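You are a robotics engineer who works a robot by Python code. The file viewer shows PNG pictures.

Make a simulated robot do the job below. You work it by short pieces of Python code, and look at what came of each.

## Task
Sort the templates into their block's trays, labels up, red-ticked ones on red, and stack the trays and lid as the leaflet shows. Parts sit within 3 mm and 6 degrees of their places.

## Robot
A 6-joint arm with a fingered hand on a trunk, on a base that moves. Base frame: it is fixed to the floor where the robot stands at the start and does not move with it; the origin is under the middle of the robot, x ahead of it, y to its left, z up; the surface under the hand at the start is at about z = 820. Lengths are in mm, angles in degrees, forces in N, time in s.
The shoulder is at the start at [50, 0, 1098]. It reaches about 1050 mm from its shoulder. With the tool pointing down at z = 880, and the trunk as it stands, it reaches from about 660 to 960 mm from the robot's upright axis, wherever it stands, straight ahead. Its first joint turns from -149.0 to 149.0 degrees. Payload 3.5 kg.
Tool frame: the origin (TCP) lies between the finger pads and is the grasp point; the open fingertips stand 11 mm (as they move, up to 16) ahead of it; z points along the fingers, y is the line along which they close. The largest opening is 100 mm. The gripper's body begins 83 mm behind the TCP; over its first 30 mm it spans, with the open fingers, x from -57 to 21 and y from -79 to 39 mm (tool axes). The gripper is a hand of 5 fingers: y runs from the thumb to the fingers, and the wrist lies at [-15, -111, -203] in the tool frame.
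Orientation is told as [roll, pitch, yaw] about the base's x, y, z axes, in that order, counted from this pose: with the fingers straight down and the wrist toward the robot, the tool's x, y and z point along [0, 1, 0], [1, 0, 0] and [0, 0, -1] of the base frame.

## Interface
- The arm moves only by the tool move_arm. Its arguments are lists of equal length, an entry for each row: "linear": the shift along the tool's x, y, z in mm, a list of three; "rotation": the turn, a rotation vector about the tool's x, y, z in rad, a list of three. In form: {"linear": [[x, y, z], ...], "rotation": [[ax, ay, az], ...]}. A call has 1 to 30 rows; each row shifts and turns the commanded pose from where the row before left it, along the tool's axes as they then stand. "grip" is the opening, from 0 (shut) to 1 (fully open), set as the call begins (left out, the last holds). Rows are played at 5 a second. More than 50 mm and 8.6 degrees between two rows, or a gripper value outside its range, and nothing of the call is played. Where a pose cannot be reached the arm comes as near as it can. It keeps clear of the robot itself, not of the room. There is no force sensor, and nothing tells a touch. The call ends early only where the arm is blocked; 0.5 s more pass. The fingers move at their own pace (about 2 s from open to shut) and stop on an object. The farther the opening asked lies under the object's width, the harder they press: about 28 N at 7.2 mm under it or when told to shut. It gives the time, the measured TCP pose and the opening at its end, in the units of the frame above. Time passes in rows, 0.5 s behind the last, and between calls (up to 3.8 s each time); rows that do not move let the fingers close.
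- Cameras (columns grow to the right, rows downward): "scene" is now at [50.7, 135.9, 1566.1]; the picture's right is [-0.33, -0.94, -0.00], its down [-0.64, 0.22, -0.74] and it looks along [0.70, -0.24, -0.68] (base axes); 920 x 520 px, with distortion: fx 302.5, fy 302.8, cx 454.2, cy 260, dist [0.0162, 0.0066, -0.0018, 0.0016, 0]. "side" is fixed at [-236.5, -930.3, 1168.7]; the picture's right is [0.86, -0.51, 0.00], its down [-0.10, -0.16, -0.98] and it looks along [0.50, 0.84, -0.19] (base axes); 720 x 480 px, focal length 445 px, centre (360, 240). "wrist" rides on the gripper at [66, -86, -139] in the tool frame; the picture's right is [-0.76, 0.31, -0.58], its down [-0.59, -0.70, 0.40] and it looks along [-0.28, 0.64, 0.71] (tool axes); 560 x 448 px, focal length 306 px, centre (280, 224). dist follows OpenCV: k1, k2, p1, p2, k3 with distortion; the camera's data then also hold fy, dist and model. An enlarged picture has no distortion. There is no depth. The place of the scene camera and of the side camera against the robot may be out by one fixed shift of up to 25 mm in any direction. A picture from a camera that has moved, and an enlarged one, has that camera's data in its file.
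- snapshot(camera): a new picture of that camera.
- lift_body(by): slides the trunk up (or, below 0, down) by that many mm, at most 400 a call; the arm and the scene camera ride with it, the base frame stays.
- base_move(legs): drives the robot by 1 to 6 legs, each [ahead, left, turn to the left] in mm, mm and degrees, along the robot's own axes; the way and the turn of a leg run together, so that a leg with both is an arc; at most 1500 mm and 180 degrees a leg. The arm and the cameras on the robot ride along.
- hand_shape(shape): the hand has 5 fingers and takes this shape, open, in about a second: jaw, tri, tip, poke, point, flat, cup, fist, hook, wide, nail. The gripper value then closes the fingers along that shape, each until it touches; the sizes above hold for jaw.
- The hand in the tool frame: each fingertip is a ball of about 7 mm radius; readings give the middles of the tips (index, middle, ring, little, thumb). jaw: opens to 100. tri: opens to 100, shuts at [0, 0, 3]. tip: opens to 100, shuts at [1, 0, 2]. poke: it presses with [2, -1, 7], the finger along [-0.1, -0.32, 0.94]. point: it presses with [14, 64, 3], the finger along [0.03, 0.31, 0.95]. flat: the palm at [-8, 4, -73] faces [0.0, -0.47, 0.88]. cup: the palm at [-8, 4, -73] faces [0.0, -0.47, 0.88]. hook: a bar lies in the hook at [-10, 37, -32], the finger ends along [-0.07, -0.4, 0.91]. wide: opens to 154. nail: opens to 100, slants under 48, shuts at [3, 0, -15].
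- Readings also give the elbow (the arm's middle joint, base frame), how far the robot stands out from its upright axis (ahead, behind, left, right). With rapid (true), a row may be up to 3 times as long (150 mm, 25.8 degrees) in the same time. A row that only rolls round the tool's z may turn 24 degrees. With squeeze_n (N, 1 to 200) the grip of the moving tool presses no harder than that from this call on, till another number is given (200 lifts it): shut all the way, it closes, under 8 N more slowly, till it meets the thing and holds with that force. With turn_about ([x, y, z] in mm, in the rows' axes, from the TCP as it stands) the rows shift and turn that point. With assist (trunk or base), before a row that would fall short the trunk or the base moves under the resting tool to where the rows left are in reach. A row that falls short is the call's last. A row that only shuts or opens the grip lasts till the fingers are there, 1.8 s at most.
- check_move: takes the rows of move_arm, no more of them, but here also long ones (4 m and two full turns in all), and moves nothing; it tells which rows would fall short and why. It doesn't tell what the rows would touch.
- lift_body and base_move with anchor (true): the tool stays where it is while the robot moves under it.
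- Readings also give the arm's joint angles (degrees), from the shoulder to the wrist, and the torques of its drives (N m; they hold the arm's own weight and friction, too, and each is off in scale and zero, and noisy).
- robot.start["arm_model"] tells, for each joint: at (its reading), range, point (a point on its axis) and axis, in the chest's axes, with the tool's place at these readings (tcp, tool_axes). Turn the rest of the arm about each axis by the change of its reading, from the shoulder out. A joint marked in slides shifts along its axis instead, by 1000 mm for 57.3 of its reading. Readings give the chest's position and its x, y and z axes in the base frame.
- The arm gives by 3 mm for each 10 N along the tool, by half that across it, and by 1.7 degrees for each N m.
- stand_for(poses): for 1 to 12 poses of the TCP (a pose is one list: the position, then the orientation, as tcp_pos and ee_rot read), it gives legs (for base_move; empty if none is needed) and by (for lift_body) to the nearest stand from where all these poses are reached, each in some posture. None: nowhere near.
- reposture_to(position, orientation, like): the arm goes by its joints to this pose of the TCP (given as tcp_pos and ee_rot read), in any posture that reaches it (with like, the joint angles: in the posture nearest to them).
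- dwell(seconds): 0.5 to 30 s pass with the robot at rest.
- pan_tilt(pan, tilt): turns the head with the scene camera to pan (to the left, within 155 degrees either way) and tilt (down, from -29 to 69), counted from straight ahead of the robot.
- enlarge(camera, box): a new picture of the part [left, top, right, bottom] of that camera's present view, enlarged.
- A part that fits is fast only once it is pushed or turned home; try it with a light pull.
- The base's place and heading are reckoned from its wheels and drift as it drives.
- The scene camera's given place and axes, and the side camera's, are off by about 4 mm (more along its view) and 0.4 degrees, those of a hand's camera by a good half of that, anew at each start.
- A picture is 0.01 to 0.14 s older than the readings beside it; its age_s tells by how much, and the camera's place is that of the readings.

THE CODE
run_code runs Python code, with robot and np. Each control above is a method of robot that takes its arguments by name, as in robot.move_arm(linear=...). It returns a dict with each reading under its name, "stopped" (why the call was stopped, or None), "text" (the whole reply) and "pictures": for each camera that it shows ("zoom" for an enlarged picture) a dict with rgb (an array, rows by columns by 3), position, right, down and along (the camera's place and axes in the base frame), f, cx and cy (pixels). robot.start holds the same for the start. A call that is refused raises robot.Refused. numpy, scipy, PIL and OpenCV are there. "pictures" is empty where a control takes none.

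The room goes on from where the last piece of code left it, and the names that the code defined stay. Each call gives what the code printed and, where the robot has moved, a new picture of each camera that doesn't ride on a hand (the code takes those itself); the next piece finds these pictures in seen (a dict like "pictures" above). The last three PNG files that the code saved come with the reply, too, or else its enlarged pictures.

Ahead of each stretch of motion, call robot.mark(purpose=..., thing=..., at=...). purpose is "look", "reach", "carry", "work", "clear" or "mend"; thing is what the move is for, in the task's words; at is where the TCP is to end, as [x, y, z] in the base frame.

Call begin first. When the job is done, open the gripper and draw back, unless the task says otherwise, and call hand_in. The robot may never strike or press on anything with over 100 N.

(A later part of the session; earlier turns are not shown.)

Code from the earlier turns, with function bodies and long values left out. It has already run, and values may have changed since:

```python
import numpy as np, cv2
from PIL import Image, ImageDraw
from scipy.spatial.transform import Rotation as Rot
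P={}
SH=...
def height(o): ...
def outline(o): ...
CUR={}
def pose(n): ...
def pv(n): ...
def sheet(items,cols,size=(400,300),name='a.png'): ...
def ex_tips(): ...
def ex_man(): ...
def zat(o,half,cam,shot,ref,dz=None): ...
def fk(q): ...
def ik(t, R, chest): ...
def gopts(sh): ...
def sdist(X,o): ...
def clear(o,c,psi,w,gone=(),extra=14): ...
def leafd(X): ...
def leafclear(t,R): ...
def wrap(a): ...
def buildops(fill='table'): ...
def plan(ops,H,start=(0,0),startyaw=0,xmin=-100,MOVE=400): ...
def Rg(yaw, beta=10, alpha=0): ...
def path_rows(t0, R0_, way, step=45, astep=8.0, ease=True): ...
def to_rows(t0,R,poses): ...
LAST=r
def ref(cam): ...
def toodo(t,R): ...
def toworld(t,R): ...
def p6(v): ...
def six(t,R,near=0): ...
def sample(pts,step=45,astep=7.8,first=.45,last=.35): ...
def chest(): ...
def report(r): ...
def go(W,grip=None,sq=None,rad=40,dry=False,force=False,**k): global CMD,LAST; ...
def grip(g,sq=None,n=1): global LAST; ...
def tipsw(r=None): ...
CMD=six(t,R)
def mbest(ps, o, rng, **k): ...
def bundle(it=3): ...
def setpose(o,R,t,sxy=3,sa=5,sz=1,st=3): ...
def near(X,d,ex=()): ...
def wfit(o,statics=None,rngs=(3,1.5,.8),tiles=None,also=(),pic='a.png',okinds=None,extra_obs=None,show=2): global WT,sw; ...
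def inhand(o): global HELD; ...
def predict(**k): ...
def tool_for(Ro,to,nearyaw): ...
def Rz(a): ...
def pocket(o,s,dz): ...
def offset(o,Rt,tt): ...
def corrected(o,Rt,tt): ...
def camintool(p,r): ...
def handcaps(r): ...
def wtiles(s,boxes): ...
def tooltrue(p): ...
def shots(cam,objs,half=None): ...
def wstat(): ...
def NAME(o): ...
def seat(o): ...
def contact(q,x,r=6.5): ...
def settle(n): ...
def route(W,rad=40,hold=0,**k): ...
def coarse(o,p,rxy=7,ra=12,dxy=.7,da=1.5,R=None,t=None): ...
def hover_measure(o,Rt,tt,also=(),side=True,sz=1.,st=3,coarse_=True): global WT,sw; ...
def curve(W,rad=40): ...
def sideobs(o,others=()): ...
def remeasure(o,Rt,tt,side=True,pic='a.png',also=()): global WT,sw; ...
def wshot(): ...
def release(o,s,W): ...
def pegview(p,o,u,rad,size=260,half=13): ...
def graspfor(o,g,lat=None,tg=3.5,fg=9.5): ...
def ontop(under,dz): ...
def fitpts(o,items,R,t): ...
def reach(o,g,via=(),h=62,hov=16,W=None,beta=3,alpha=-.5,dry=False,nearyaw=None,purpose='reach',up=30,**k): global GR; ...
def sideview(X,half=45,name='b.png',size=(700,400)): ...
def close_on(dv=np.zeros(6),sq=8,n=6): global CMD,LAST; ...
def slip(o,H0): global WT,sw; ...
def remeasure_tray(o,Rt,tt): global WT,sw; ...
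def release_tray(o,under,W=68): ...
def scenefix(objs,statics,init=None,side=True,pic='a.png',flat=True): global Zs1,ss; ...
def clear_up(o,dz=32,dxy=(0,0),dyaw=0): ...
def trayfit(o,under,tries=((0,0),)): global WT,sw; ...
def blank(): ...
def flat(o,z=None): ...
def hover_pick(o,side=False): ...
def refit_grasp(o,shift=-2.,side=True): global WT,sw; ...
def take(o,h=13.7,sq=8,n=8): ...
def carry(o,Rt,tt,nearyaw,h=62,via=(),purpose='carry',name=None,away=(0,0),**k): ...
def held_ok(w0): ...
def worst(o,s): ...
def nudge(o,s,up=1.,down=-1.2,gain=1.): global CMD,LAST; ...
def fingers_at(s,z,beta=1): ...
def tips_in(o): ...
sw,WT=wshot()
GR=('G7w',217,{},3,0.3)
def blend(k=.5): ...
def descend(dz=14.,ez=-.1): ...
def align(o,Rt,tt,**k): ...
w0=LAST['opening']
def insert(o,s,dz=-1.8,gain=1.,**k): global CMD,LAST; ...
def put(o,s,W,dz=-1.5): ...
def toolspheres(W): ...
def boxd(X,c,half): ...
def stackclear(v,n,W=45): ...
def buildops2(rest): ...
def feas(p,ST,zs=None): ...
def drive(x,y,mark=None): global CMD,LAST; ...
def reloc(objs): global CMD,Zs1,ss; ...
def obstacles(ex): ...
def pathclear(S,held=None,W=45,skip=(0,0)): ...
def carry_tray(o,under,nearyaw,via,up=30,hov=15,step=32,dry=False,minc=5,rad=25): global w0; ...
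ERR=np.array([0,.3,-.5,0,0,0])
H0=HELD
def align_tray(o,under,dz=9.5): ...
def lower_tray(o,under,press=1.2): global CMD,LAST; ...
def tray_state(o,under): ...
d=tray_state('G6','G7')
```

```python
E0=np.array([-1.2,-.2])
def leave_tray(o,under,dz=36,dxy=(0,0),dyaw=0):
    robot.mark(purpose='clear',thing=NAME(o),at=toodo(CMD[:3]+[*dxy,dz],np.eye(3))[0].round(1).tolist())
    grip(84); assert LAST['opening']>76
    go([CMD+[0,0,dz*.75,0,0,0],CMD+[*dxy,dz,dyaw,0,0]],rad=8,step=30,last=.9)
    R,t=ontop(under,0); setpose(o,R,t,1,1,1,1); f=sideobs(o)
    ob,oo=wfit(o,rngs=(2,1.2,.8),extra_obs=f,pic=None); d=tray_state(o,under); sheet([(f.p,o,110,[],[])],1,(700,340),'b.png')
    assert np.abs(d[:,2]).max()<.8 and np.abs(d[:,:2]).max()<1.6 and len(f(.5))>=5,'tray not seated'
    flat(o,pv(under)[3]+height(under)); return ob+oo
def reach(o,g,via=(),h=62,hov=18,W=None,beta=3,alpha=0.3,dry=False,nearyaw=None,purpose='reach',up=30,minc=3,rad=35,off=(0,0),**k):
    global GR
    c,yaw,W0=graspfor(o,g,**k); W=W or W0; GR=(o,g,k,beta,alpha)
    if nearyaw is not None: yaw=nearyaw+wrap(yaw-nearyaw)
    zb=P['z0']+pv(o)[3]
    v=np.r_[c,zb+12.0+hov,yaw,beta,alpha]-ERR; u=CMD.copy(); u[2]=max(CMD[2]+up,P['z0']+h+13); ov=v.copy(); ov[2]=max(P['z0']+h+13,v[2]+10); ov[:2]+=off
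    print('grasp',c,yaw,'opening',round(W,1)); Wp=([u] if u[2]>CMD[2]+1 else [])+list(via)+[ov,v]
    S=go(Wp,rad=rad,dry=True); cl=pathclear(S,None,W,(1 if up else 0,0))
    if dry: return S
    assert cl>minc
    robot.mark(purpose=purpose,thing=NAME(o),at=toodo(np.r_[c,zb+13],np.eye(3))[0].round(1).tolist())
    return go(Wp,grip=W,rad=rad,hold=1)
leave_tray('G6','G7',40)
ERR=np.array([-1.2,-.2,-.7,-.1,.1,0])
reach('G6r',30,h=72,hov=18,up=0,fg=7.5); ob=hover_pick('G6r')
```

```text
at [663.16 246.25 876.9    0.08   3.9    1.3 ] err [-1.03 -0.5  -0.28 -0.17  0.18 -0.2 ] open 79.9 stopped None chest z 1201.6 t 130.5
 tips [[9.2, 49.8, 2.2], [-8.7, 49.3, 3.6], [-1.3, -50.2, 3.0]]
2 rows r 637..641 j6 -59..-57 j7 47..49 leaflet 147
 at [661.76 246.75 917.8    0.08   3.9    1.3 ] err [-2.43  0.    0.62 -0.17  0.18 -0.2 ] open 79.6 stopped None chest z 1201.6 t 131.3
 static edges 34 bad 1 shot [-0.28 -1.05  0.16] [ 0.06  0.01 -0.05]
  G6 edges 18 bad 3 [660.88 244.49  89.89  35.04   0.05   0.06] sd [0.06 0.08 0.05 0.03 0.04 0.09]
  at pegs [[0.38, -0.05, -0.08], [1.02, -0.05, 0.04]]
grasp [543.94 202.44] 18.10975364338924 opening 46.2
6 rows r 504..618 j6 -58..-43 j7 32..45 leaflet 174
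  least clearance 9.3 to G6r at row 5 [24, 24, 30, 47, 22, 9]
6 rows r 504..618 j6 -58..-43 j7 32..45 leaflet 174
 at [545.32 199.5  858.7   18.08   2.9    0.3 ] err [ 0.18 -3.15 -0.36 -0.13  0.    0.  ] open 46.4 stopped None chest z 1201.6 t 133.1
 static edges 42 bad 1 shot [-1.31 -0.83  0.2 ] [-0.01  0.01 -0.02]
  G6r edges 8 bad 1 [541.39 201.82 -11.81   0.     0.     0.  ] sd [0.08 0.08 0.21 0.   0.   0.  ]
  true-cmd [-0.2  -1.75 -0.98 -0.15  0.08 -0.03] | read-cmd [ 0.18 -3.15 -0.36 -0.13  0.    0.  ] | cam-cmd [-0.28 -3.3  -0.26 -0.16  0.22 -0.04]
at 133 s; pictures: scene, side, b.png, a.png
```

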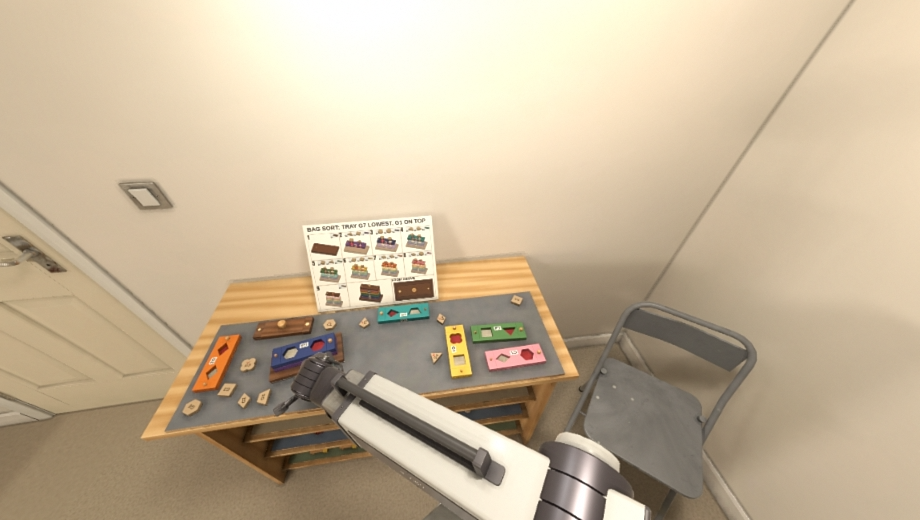

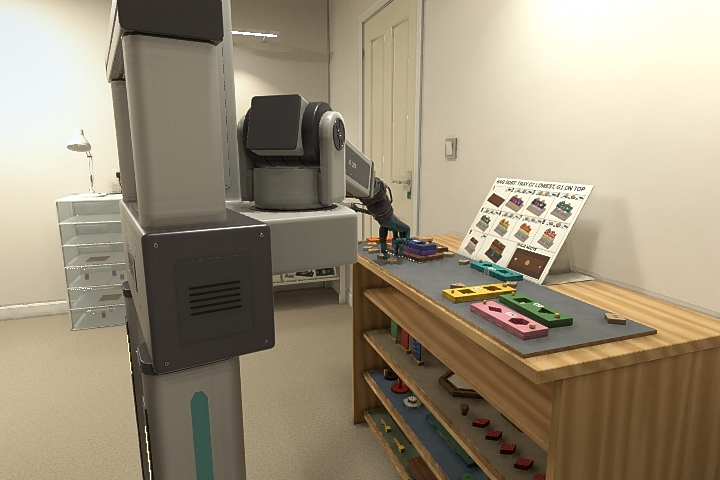

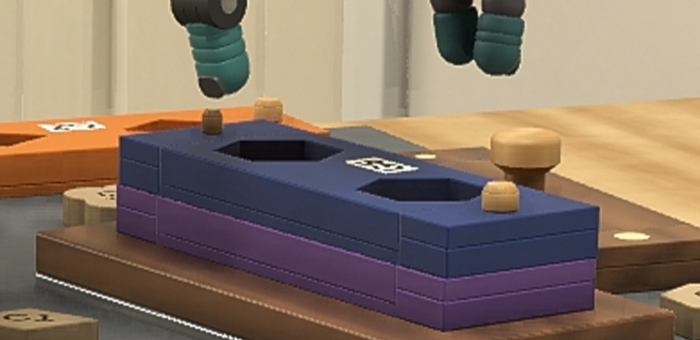

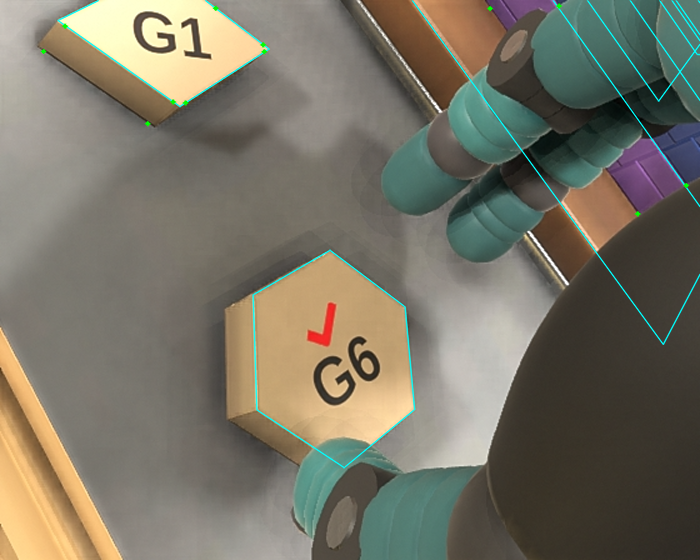

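```python
ob,oo=take('G6r',13.8,8,8)
```

```text
step [ -0.34   0.66 -16.8    0.13   0.02   0.03]
3 rows r 512..516 j6 -42..-41 j7 34..35 leaflet 232
 at [544.12 201.1  841.6   18.08   3.     0.4 ] err [-0.69 -2.21 -0.66 -0.27  0.08  0.07] open 46.7 stopped None chest z 1201.6 t 134.3
 static edges 40 bad 2 shot [-1.22 -1.21 -0.31] [-0.03  0.03 -0.02]
  true-cmd [-0.38 -0.31 -0.53 -0.3   0.09 -0.02] | read-cmd [-0.69 -2.21 -0.66 -0.27  0.08  0.07] | cam-cmd [ 0.44 -2.12 -0.15 -0.36  0.18 -0.09]
  to grasp [0.52 0.35] height 13.37
 at [544.12 201.1  841.7   18.08   3.     0.4 ] err [-0.69 -2.21 -1.12 -0.27  0.08  0.07] open 29.5 stopped None chest z 1201.6 t 136.9
 tips [[9.2, 19.9, 3.7], [-9.6, 21.2, 2.4], [0.0, -25.4, 2.5]]
 static edges 30 bad 1 shot [-1.11 -1.08 -0.32] [-0.04  0.06 -0.02]
  coarse 5.01 3.0 [3.5 1.4 0. ]
 static edges 31 bad 1 shot [-1.21 -1.04 -0.26] [-0.06  0.04 -0.04]
  G6r edges 7 bad 1 [543.21 202.76 -10.28   0.07  -0.43   0.24] sd [0.11 0.1  0.3  0.08 0.24 0.23]
  true-cmd [-0.36 -0.4  -1.06 -0.29  0.06 -0.04] | read-cmd [-0.69 -2.21 -1.12 -0.27  0.08  0.07] | cam-cmd [ 0.53 -2.17 -0.54 -0.36  0.16 -0.09]
  in hand [ 0.94 -1.16 13.32]
  tips in part [[14.4, 17.6, 9.3], [24.4, 1.8, 11.4], [-21.1, -11.9, 10.8]]
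at 137 s; pictures: scene, side, a.png
```

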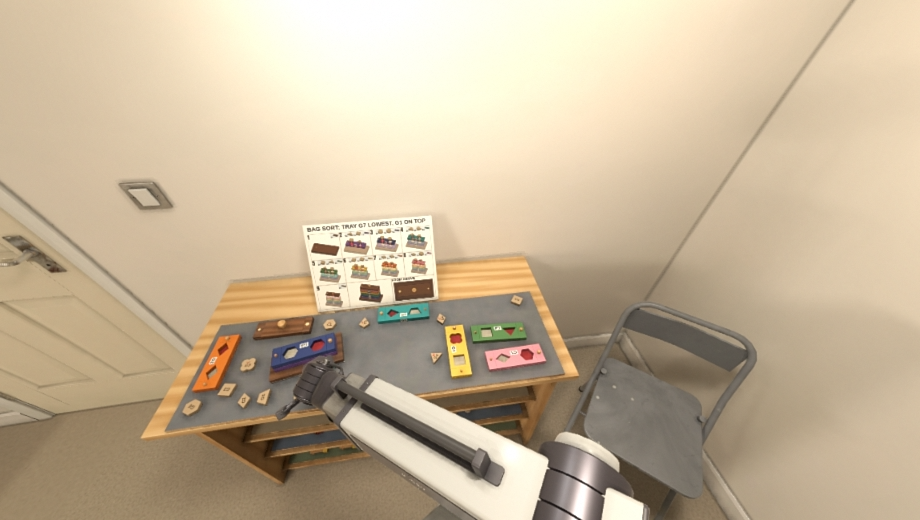

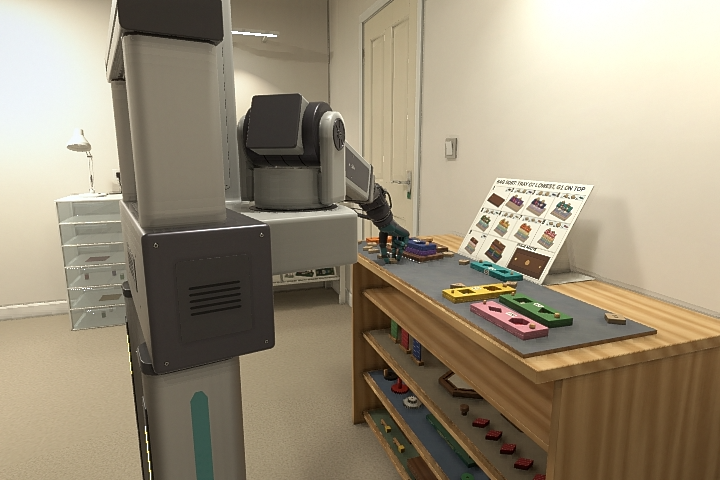

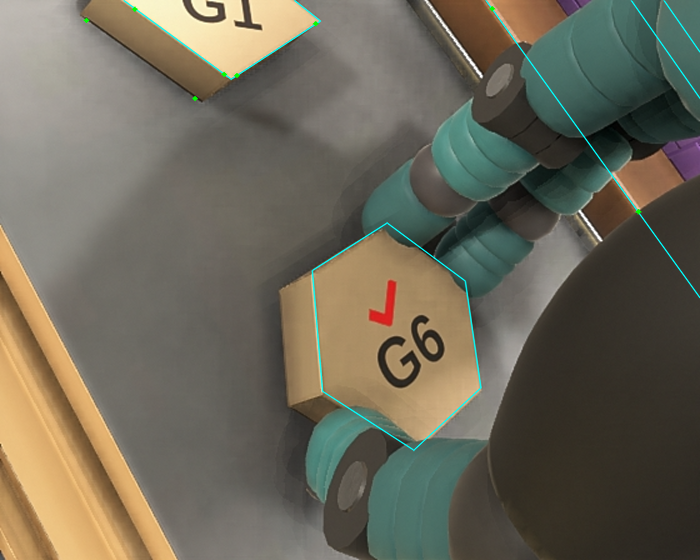

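```python
def carry(o,s,nearyaw,via=(),away=(0,0),hov=7,top=None,step=40,dry=False,minc=1.5,uph=None,rad=30):
    global w0
    Rt,tt=pocket(o,s,hov); v=tool_for(Rt,tt,nearyaw)-ERR; w0=LAST['opening']
    top=top or v[2]+20; up=CMD.copy(); up[2]=uph or top; up[:2]+=away; ov=v.copy(); ov[2]=top; Wp=[up]+list(via)+[ov,v]
    S=go(Wp,rad=rad,step=step,dry=True); c=pathclear(S,o,w0+3,(1,0)); print('  end',v)
    if dry: return S
    assert c>minc
    robot.mark(purpose='carry',thing=NAME(o),at=toodo(v[:3]-[0,0,hov+1],np.eye(3))[0].round(1).tolist())
    go(Wp,rad=rad,step=step,hold=2); held_ok(w0); return hover_measure(o,Rt,tt)
def finish(o,s,W):
    assert abs(pose(o)[1][2]-pocket(o,s,7)[1][2])<4 and np.linalg.norm(pose(o)[1][:2]-pocket(o,s,7)[1][:2])<6
    Rt,tt=pocket(o,s,1.0); align(o,Rt,tt,pic=None); print('  margin',round(worst(o,s),2))
    return put(o,s,W)
def seated(o,s):
    Rt,tt=pocket(o,s,-12); Ro,to=pose(o); q=np.c_[outline(o),np.zeros(len(outline(o)))]; z=((q@Ro.T+to-tt)@Rt)[:,2]
    assert abs(z).max()<1.3,('template not down',z)
    seat(o); T=o[:2]; flat(T)
ERR=np.array([-1.2,0,-.7,-.1,.1,0])
carry('G6r',240,0); Image.open('a.png').save('c.png')
finish('G6r',240,46)
```

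```text
7 rows r 503..611 j6 -56..-43 j7 32..49 leaflet 147
  least clearance 7.7 to G6 at row 6 [47, 48, 30, 25, 16, 7]
  end [663.17 206.95 900.53  -1.68   2.53  -0.08]
7 rows r 503..611 j6 -56..-43 j7 32..49 leaflet 147
 at [660.81 206.15 901.2   -1.92   2.9   -0.1 ] err [-2.36 -0.8   0.67 -0.24  0.37 -0.02] open 28.8 stopped None chest z 1201.6 t 138.8
 static edges 33 bad 3 shot [-1.48 -1.18 -0.36] [-0.01 -0.06 -0.01]
  coarse 5.21 -2.0 [-0.5  0.   0. ]
 static edges 34 bad 2 shot [-1.48 -1.17 -0.32] [-0.02 -0.06 -0.01]
  G6r edges 7 bad 1 [659.18 208.07 -31.2   58.95  -1.     1.18] sd [0.09 0.08 0.3  0.07 0.2  0.23]
  true-cmd [-2.51  1.19  0.26 -0.27  0.38 -0.09] | read-cmd [-2.36 -0.8   0.67 -0.24  0.37 -0.02] | cam-cmd [-3.29 -0.41  0.13 -0.27  0.34 -0.05]
  off [-1.67  0.76  0.82] rot [-1.01  1.17 -1.09] worst corner xy 2.18 z 0.29 1.35
  in hand [ 0.56 -1.52 13.47]
step [ 0.87 -0.41 -6.8   1.08 -1.04 -1.15]
1 rows r 606..606 j6 -52..-52 j7 49..49 leaflet 144
 at [661.71 205.55 893.    -0.52   1.7   -1.5 ] err [-2.32 -0.98 -0.74  0.08  0.21 -0.27] open 28.8 stopped None chest z 1201.6 t 139.5
 static edges 33 bad 6 shot [-1.22 -1.64 -0.55] [ 0.03 -0.08 -0.04]
 static edges 34 bad 3 shot [-1.12 -1.64 -0.53] [ 0.03 -0.05 -0.04]
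  G6r edges 7 bad 1 [661.47 207.67 -29.24  52.07   0.23  -0.98] sd [0.09 0.08 0.28 0.07 0.21 0.22]
  true-cmd [-1.65  1.15  0.5   0.02  0.26 -0.32] | read-cmd [-2.32 -0.98 -0.74  0.08  0.21 -0.27] | cam-cmd [-1.87 -0.38  0.94  0.09  0.28 -0.33]
  off [ 0.62  0.36 -0.06] rot [ 0.22 -0.98  0.88] worst corner xy 1.0 z -0.39 0.28
  in hand [ 0.4  -1.29 13.78]
  margin 0.23
step [-0.78  0.1  -2.44 -0.88 -0.   -0.  ]
 at [661.61 206.05 893.5   -1.62   1.6   -1.5 ] err [-1.64 -0.58  2.2  -0.14  0.11 -0.27] open 28.7 stopped None chest z 1201.7 t 140.4
 static edges 33 bad 6 shot [-1.06 -1.22  0.34] [ 0.02 -0.08  0.03]
 static edges 33 bad 4 shot [-1.05 -1.21  0.39] [ 0.02 -0.08  0.03]
  G6r edges 6 bad 1 [661.54 207.3  -30.18  50.65   0.24  -0.94] sd [0.11 0.09 0.31 0.08 0.22 0.23]
  true-cmd [-0.84  0.66  1.51 -0.14  0.27 -0.3 ] | read-cmd [-1.64 -0.58  2.2  -0.14  0.11 -0.27] | cam-cmd [-1.75 -0.4   1.39 -0.1   0.27 -0.27]
  off [ 0.7  -0.01 -0.47] rot [ 0.24 -0.94 -0.07] worst corner xy 0.72 z -0.8 -0.14
  in hand [ 0.4  -1.24 13.76]
  margin to the pocket wall 0.29
 at [662.51 206.25 891.2   -1.52   1.8   -1.4 ] err [-0.74 -0.38 -0.1  -0.04  0.31 -0.17] open 47.2 stopped None chest z 1201.6 t 142.1
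 tips [[8.5, 29.8, 3.8], [-8.5, 30.6, 3.5], [-0.4, -32.3, 3.4]]
 static edges 35 bad 4 shot [-0.46 -0.72 -0.62] [ 0.01 -0.09 -0.02]
  G6r edges 6 bad 0 [660.31 207.3  -30.66  39.34  -0.27   0.56] sd [0.08 0.07 0.18 0.06 0.18 0.17]
  true-cmd [-0.79  0.5   0.45 -0.12  0.33 -0.33] | read-cmd [-0.74 -0.38 -0.1  -0.04  0.31 -0.17] | cam-cmd [-0.89 -0.16 -0.16 -0.1   0.25 -0.38]
  off [-0.49  0.01  0.21] rot [-0.27  0.56 -0.54] worst corner xy 0.68 z -0.01 0.43
at 142 s; pictures: scene, side, b.png, c.png, a.png
```

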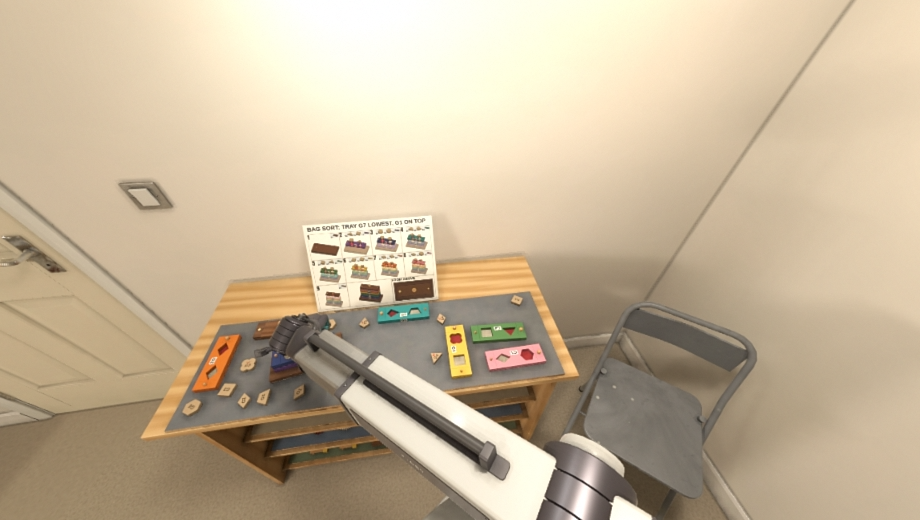

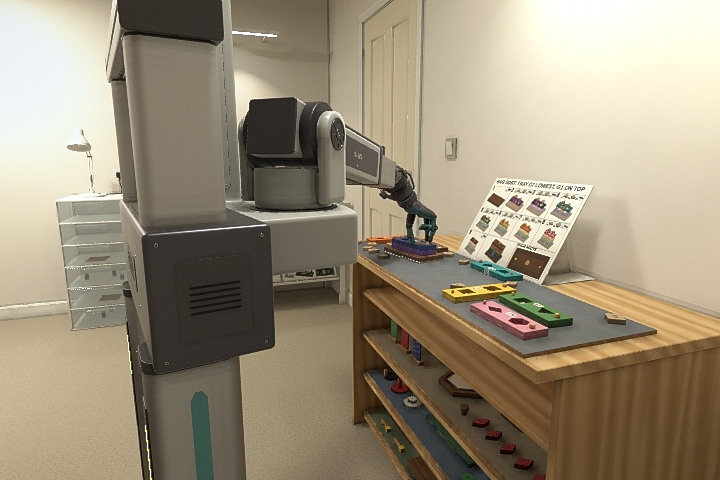

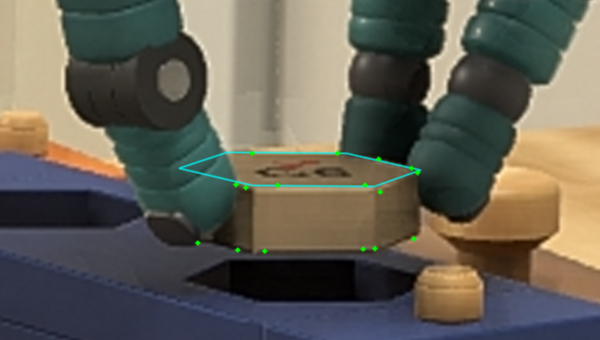

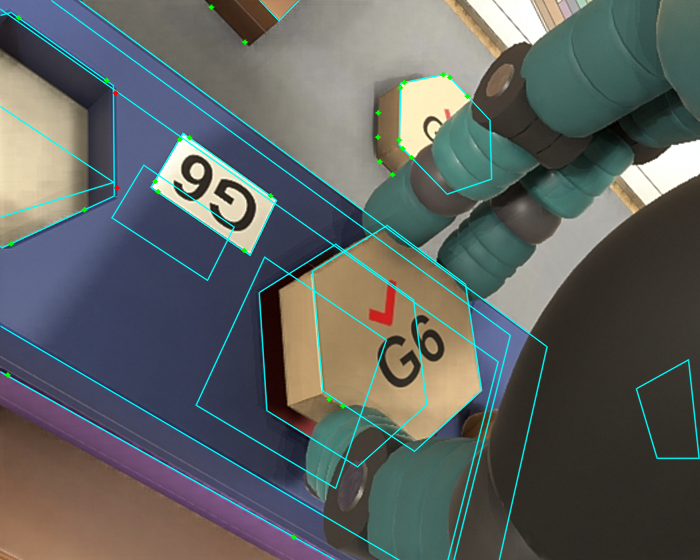

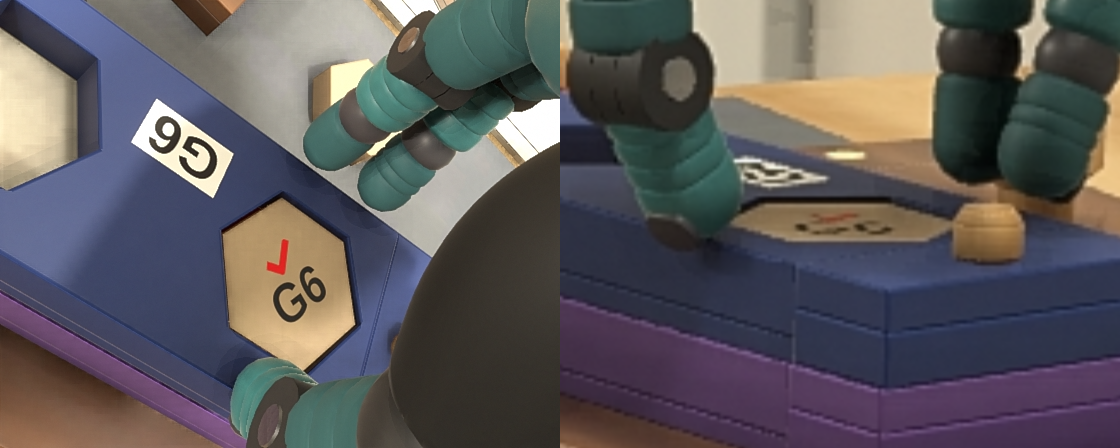

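```python
seated('G6r',240)
_hm=hover_measure
def hover_measure(o,Rt,tt,**k): return _hm(o,Rt,tt,st=1. if o in SH else 3,**k)
reach('G6w',30,h=72,hov=20,up=22,fg=5.5,tg=5); ob=hover_pick('G6w')
```

```text
grasp [608.94 530.35] 19.468780616795527 opening 45.7
11 rows r 605..793 j6 -57..-54 j7 45..50 leaflet 153
  least clearance 9.8 to G2 at row 10 [22, 22, 16, 37, 62, 59, 49, 42, 21, 9]
11 rows r 605..793 j6 -57..-54 j7 45..50 leaflet 153
 at [610.78 531.39 857.8   19.18   3.1    0.4 ] err [ 0.64  1.03 -3.26 -0.39  0.2   0.1 ] open 46.5 stopped None chest z 1202.9 t 145.0
 static edges 19 bad 0 shot [ 0.29 -0.46  0.7 ] [-0.04  0.06  0.08]
  G6w edges 8 bad 1 [608.1  529.85 -10.64   0.     0.     0.  ] sd [0.09 0.1  0.23 0.   0.   0.  ]
  true-cmd [ 0.9   2.25 -3.04 -0.24  0.19  0.14] | read-cmd [ 0.64  1.03 -3.26 -0.39  0.2   0.1 ] | cam-cmd [-0.58  2.85 -2.42 -0.29  0.19  0.12]
at 145 s; pictures: scene, side, a.png
```

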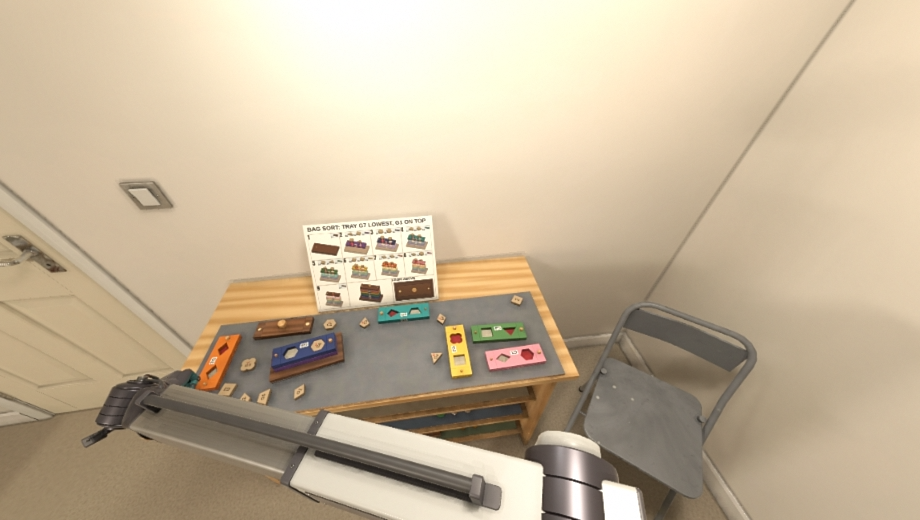

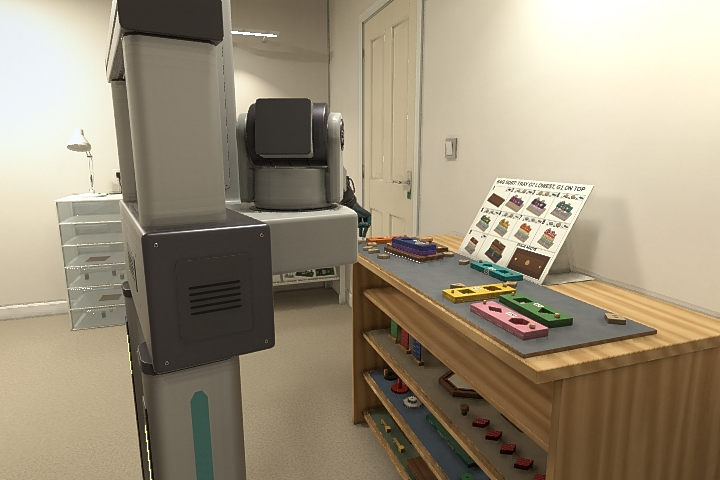

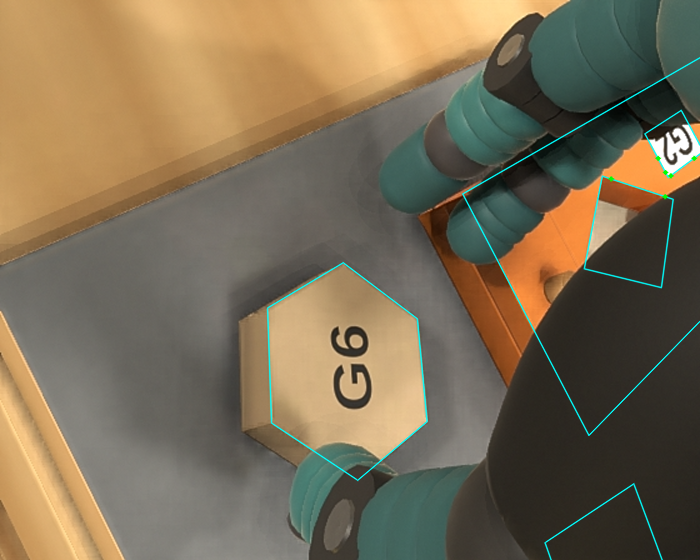

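```python
def take(o,h=13.7,sq=8,n=8,ez=-.6,side=True):
    descend(h,ez); hh=tooltrue(WT[0])[0][2]-P['z0']-pv(o)[3]; assert abs(hh-h)<2.6,'blocked?'
    dz=h-hh; close_on(np.array([0,0,dz*1.3 if abs(dz)>.4 else 0,0,0,0]),sq,n); return refit_grasp(o,side=side)
ob,oo=take('G6w',13.7,8,8,ez=-1.,side=False)
```

```text
step [ -0.62  -0.74 -18.     0.03  -0.09  -0.14]
3 rows r 792..793 j6 -53..-53 j7 47..48 leaflet 343
 at [609.38 530.18 841.8   19.38   2.9    0.1 ] err [-0.14  0.57 -1.26 -0.22  0.09 -0.06] open 46.4 stopped None chest z 1202.9 t 146.1
 static edges 24 bad 2 shot [-0.06 -0.71  0.56] [-0.15  0.08 -0.01]
  true-cmd [ 0.81  1.5  -1.89 -0.17 -0.05 -0.16] | read-cmd [-0.14  0.57 -1.26 -0.22  0.09 -0.06] | cam-cmd [ 0.08  0.34 -2.09 -0.34  0.02 -0.13]
  to grasp [1.38 0.96] height 12.81
 at [609.08 529.38 843.1   19.38   2.9    0.1 ] err [-0.44 -0.23 -1.11 -0.22  0.09 -0.06] open 28.9 stopped None chest z 1202.9 t 148.3
 tips [[9.4, 18.2, 3.2], [-8.7, 19.0, 2.5], [-0.1, -27.3, 3.3]]
 static edges 16 bad 0 shot [-0.31 -1.1   0.64] [-0.09  0.05  0.02]
  coarse 4.58 1.5 [0.7 0.  0. ]
 static edges 16 bad 0 shot [-0.27 -1.    0.64] [-0.11  0.05  0.01]
  G6w edges 7 bad 1 [606.87 529.16  -7.73  -0.02  -1.21   0.04] sd [0.26 0.2  0.4  0.28 0.36 0.31]
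  true-cmd [ 0.5   1.21 -1.49 -0.17 -0.02 -0.17] | read-cmd [-0.44 -0.23 -1.11 -0.22  0.09 -0.06] | cam-cmd [-0.35  0.13 -1.37 -0.29 -0.   -0.19]
  in hand [ 0.18 -3.53 14.38]
  tips in part [[14.9, 18.4, 11.1], [23.8, 2.6, 12.3], [-21.3, -10.9, 10.9]]
at 148 s; pictures: scene, side, a.png
```

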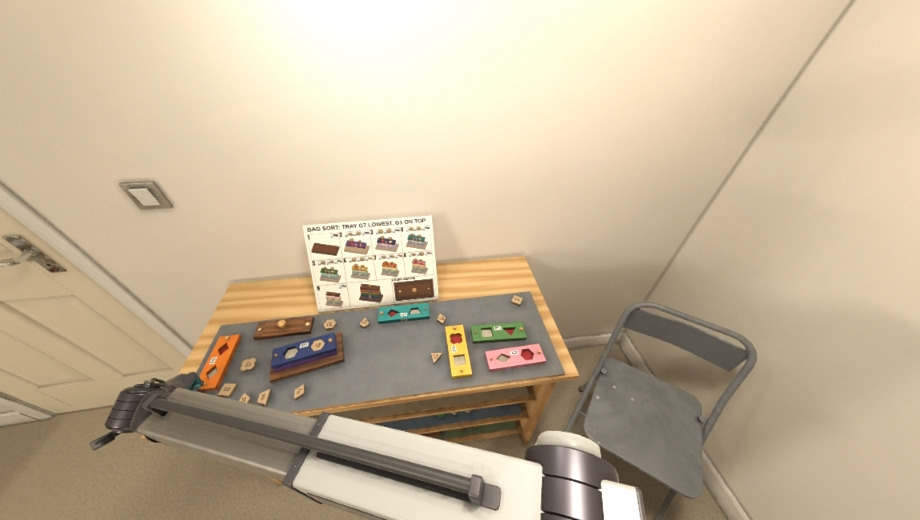

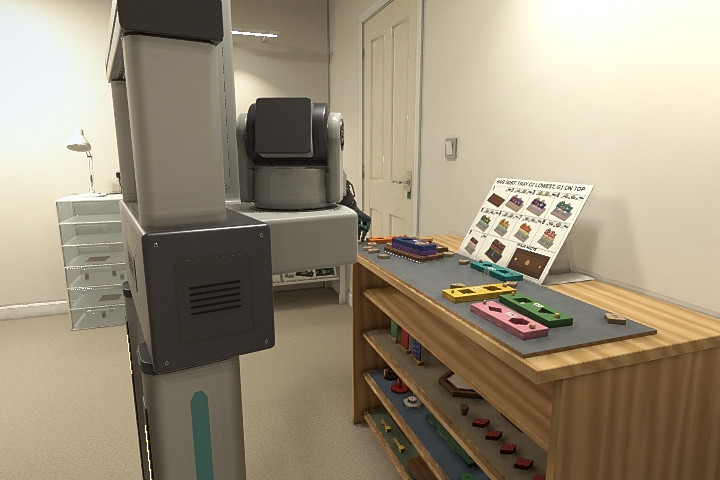

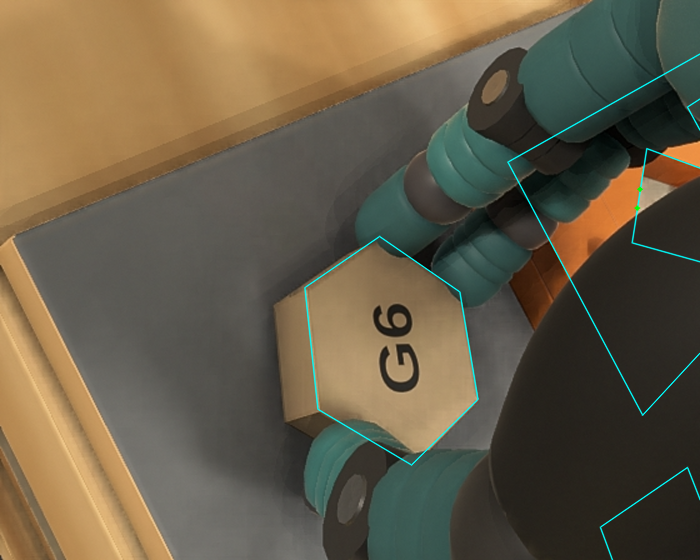

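```python
def testlift(o,dz=7,side=False):
    global sw,WT
    H0=HELD; robot.mark(purpose='carry',thing=NAME(o),at=toodo(pocket(o,0,13)[1],np.eye(3))[0].round(1).tolist())
    go([CMD+[0,0,dz,0,0,0]],hold=2,step=8)
    sw,WT=wshot(); wfit(None,statics=near(CMD,260,[o]),tiles=WT,pic=None,rngs=(3,1.5)); t,R=tooltrue(WT[0])
    setpose(o,R@HELD[1],t+R@HELD[2],.5,2,2,2); ob,oo=wfit(o,tiles=WT,rngs=(2,1,.8)); inhand(o)
    d=HELD[2]-H0[2]; print('  slip',d,np.degrees(Rot.from_matrix(HELD[1]@H0[1].T).as_rotvec()),LAST['opening']); return d
d=testlift('G6w'); assert np.abs(d).max()<1.2
carry('G6w',240,0,uph=P['z0']+60,via=[np.array([645,400,P['z0']+88,5,3,0])])
finish('G6w',240,46)
```

```text
3 rows r 792..793 j6 -53..-53 j7 48..48 leaflet 344
 at [609.99 527.08 849.4   19.38   2.9    0.1 ] err [ 0.47 -2.53 -1.81 -0.22  0.09 -0.06] open 28.9 stopped None chest z 1202.9 t 149.4
 static edges 14 bad 0 shot [-0.17 -1.18  0.23] [-0.08  0.03 -0.01]
 static edges 14 bad 1 shot [-0.26 -1.07  0.36] [-0.09  0.    0.02]
  G6w edges 7 bad 2 [607.28 527.45  -8.52   7.36  -1.47   1.46] sd [0.36 0.22 0.42 0.44 0.36 0.38]
  in hand [ 0.36 -3.9  13.88]
  slip [ 0.18 -0.37 -0.5 ] [1.48 0.27 0.75] 28.9
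10 rows r 650..789 j6 -60..-54 j7 47..56 leaflet 164
  least clearance 7.7 to G6 at row 9 [30, 37, 52, 60, 35, 16, 18, 15, 7]
  end [665.49 281.3  901.19  -2.07   1.85  -1.91]
10 rows r 650..789 j6 -60..-54 j7 47..56 leaflet 164
 at [666.42 279.66 899.1   -2.12   1.9   -2.1 ] err [ 0.93 -1.64 -2.09 -0.06  0.05 -0.19] open 28.9 stopped None chest z 1202.9 t 151.9
 static edges 51 bad 6 shot [-1.25 -1.64 -0.19] [0.08 0.04 0.09]
  coarse 4.86 -2.0 [0. 0. 0.]
 static edges 50 bad 3 shot [-1.23 -1.55 -0.2 ] [0.07 0.04 0.08]
  G6w edges 6 bad 0 [663.34 281.17 -28.86  55.51   0.65  -1.68] sd [0.1  0.07 0.25 0.07 0.2  0.24]
  true-cmd [ 0.86  0.15 -2.83  0.01  0.19 -0.09] | read-cmd [ 0.93 -1.64 -2.09 -0.06  0.05 -0.19] | cam-cmd [-0.12 -1.72 -3.36  0.02  0.25 -0.19]
  off [ 2.48 -0.15 -2.61] rot [ 0.63 -1.69  1.26] worst corner xy 2.93 z -3.24 -1.99
  in hand [ 0.12 -3.5  14.39]
step [-1.22  0.38 -3.48 -1.24  0.71  1.66]
1 rows r 659..659 j6 -59..-59 j7 56..56 leaflet 161
 at [664.01 280.56 896.5   -3.52   2.7   -0.4 ] err [-0.25 -1.12 -1.21 -0.21  0.14 -0.15] open 28.9 stopped None chest z 1202.0 t 152.7
 static edges 44 bad 5 shot [-0.87 -0.77 -0.05] [-0.02 -0.06  0.04]
 static edges 46 bad 2 shot [-0.85 -0.69 -0.06] [-0.03 -0.05  0.03]
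  G6w edges 6 bad 1 [661.41 282.36 -30.18  53.21   0.08  -0.33] sd [0.12 0.08 0.31 0.07 0.2  0.27]
  true-cmd [-0.06  0.64 -1.78 -0.24  0.18 -0.26] | read-cmd [-0.25 -1.12 -1.21 -0.21  0.14 -0.15] | cam-cmd [-0.64  0.49 -2.19 -0.3   0.13 -0.27]
  off [0.55 1.05 1.08] rot [ 0.08 -0.33 -0.06] worst corner xy 1.21 z 0.97 1.2
  in hand [ 0.56 -2.91 14.32]
  margin -0.2
step [-0.16 -0.75 -3.58  0.06 -0.    0.  ]
 at [664.32 279.56 894.2   -3.52   2.7   -0.3 ] err [ 0.21 -1.37  0.08 -0.27  0.14 -0.05] open 28.8 stopped None chest z 1202.0 t 153.3
 static edges 43 bad 5 shot [-0.99 -1.5   0.03] [ 0.07 -0.    0.02]
 static edges 45 bad 4 shot [-1.04 -1.45  0.01] [ 0.06 -0.01  0.02]
  G6w edges 7 bad 2 [661.48 282.56 -30.74  51.43   0.44  -0.98] sd [0.11 0.08 0.31 0.06 0.19 0.23]
  true-cmd [ 1.03  0.8  -0.73 -0.28  0.19 -0.17] | read-cmd [ 0.21 -1.37  0.08 -0.27  0.14 -0.05] | cam-cmd [ 0.5   0.03 -1.31 -0.24  0.16 -0.37]
  off [0.63 1.25 0.3 ] rot [ 0.44 -0.98 -0.62] worst corner xy 1.61 z -0.08 0.67
  in hand [ 1.26 -3.8  13.54]
  margin to the pocket wall -0.5
NOT RELEASED
at 153 s; pictures: scene, side, b.png, a.png
```

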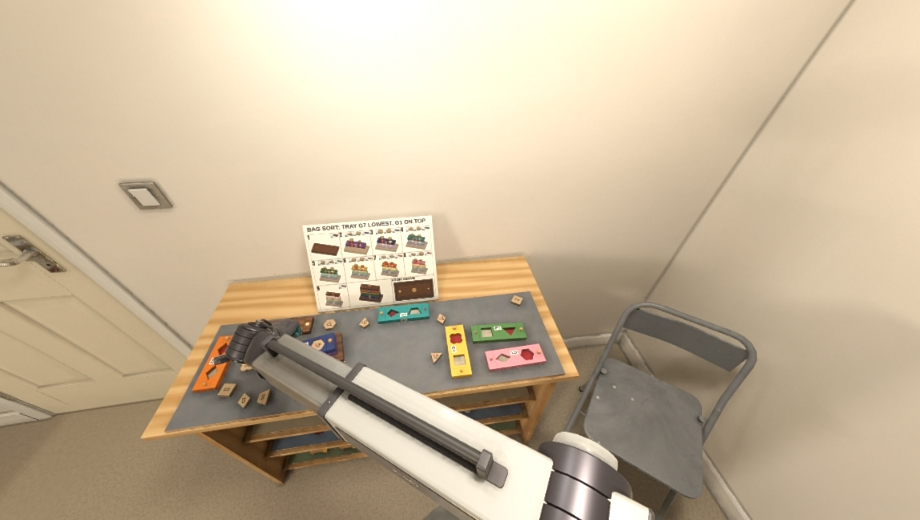

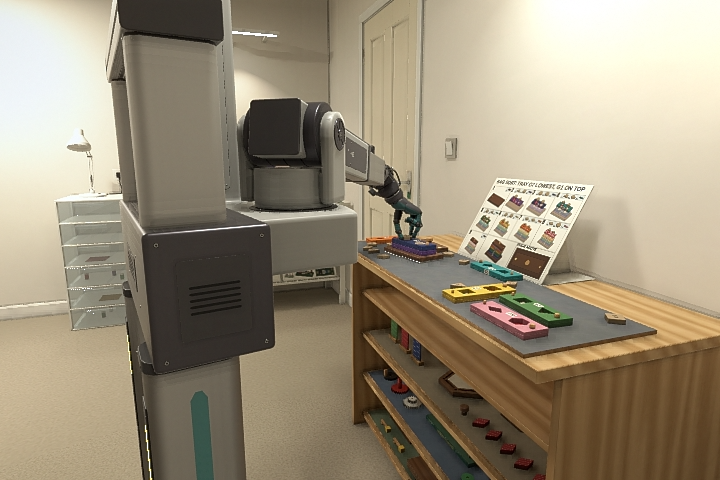

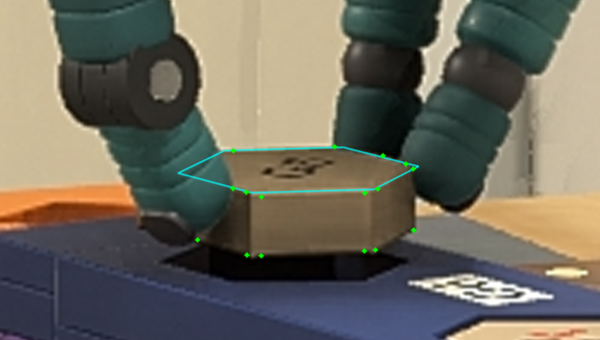

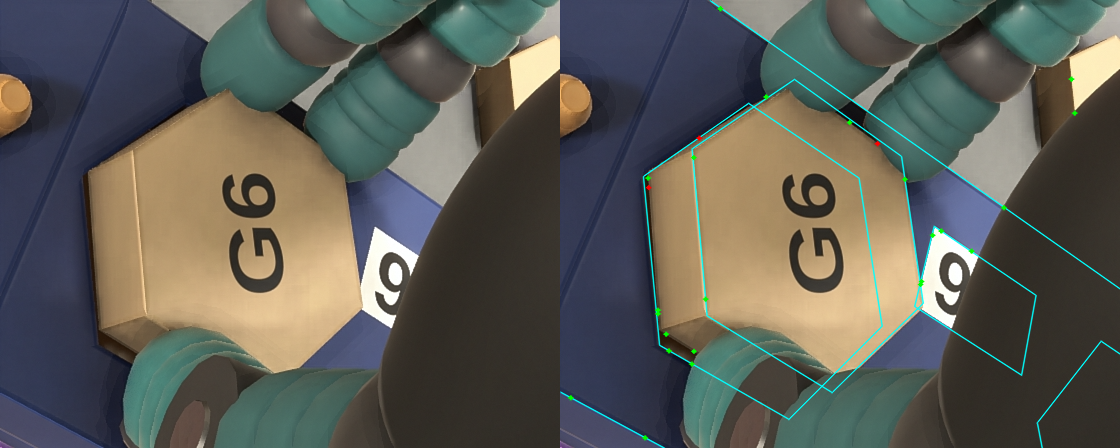

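```python
E0=np.array([-.4,.4])
m=nudge('G6w',240,1.5,-2.0,1.0)
if m>.05: release('G6w',240,46)
```

```text
step [-0.62 -1.21 -0.5   0.62 -0.    0.  ]
 at [662.92 279.05 893.5   -3.02   2.7   -0.5 ] err [-0.57 -0.66 -0.12 -0.39  0.14 -0.25] open 28.8 stopped None chest z 1202.0 t 154.1
 static edges 44 bad 6 shot [-0.59 -1.16  0.51] [ 0.09 -0.03  0.08]
 static edges 47 bad 3 shot [-0.5  -1.11  0.52] [ 0.08 -0.01  0.08]
  G6w edges 7 bad 1 [660.28 280.37 -30.68  51.61   0.41  -0.95] sd [0.11 0.09 0.31 0.07 0.19 0.23]
  true-cmd [ 0.3   0.31  0.56 -0.4   0.2  -0.21] | read-cmd [-0.57 -0.66 -0.12 -0.39  0.14 -0.25] | cam-cmd [-0.46 -0.01  1.77 -0.41  0.11 -0.33]
  off [-0.57 -0.94  0.48] rot [ 0.42 -0.95 -0.56] worst corner xy 1.3 z 0.12 0.84
  in hand [ 0.85 -3.63 14.17]
  margin to the pocket wall -0.2
at 154 s; pictures: scene, side, a.png
```

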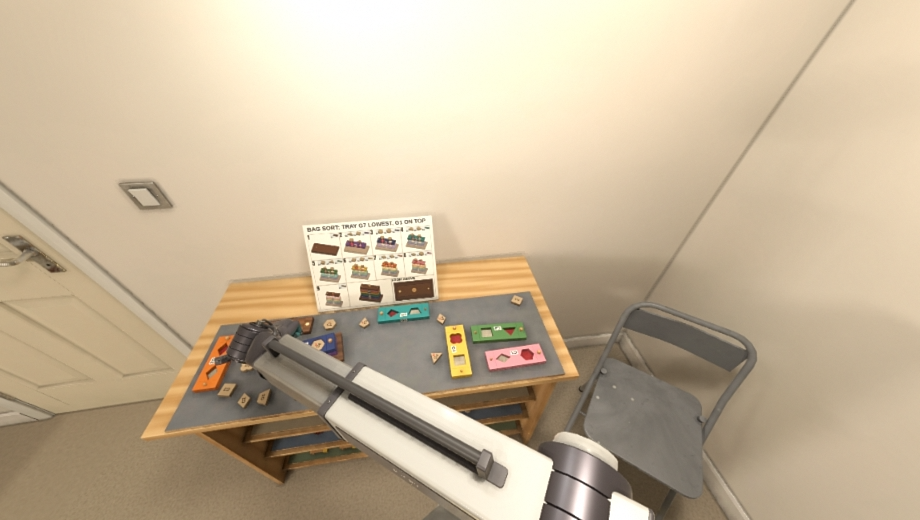

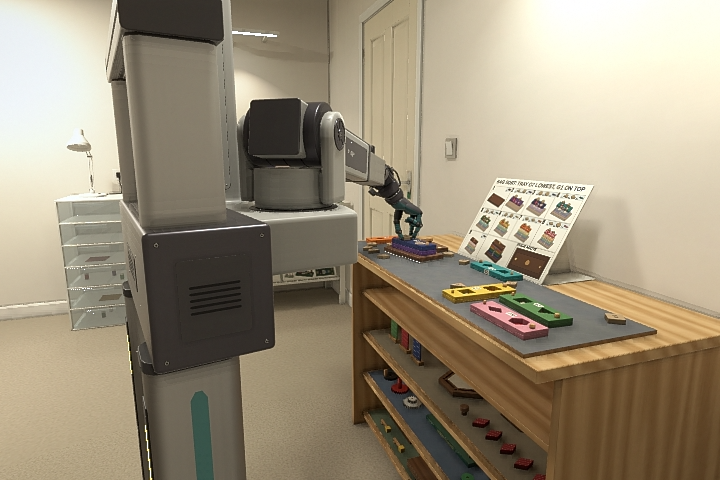

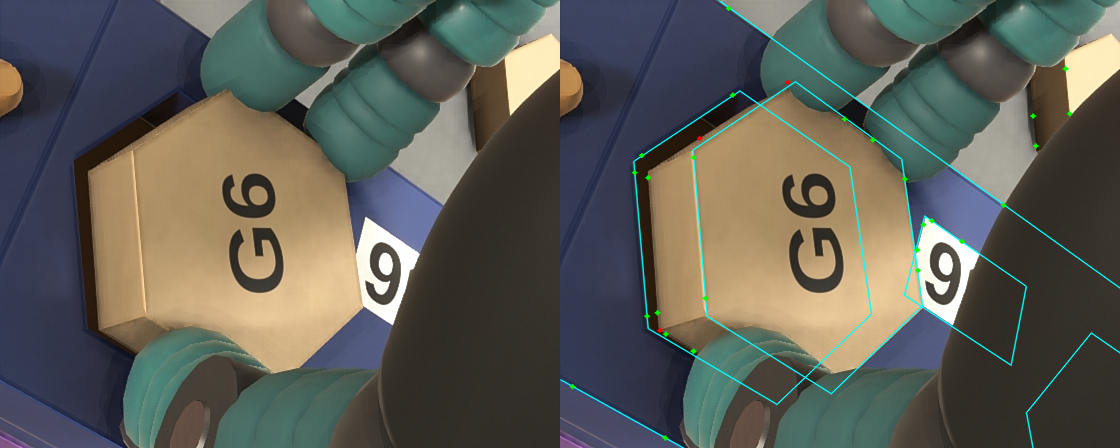

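```python
m=nudge('G6w',240,0,-1.6,.75); z=pose('G6w')[1][2]-pocket('G6w',240,0)[1][2]
if m>.05 or (m>-.4 and z<-.6): release('G6w',240,46)
```

```text
step [ 0.43  0.73 -1.6   0.56  0.    0.  ]
 at [662.11 280.25 892.1   -2.12   2.7   -0.5 ] err [-1.81 -0.19  0.08 -0.05  0.14 -0.25] open 28.3 stopped None chest z 1202.0 t 155.2
 static edges 48 bad 6 shot [ 0.42 -1.66  0.23] [ 0.2  -0.02  0.04]
 static edges 47 bad 5 shot [ 0.23 -1.49  0.2 ] [ 0.17 -0.06  0.02]
  G6w edges 4 bad 0 [659.94 280.81 -29.74  49.87   0.08  -0.83] sd [0.1  0.08 0.25 0.07 0.2  0.24]
  true-cmd [-0.65  0.51  0.68 -0.14  0.34 -0.24] | read-cmd [-1.81 -0.19  0.08 -0.05  0.14 -0.25] | cam-cmd [-1.26  0.76  0.15 -0.01  0.32 -0.41]
  off [-0.91 -0.5  -1.26] rot [ 0.08 -0.83  0.38] worst corner xy 1.16 z -1.53 -1.0
  in hand [ 0.46 -3.44 14.45]
  margin to the pocket wall 0.03
 at [662.31 280.75 891.8   -2.12   2.7   -0.5 ] err [-1.61  0.31 -0.22 -0.05  0.14 -0.25] open 50.5 stopped None chest z 1202.0 t 156.9
 tips [[8.5, 29.9, 3.9], [-7.4, 30.1, 3.8], [-0.4, -31.7, 4.0]]
 static edges 52 bad 6 shot [ 0.14 -1.28  0.14] [ 0.12 -0.09 -0.02]
  G6w edges 6 bad 0 [660.05 280.89 -30.6   39.35  -0.49   0.59] sd [0.07 0.07 0.19 0.06 0.18 0.17]
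  true-cmd [-0.56  1.    0.36 -0.15  0.32 -0.3 ] | read-cmd [-1.61  0.31 -0.22 -0.05  0.14 -0.25] | cam-cmd [-1.14  1.26 -0.14 -0.01  0.32 -0.42]
  off [-0.38 -0.51  0.22] rot [-0.49  0.59 -0.52] worst corner xy 0.82 z -0.04 0.49
at 157 s; pictures: scene, side, a.png
```

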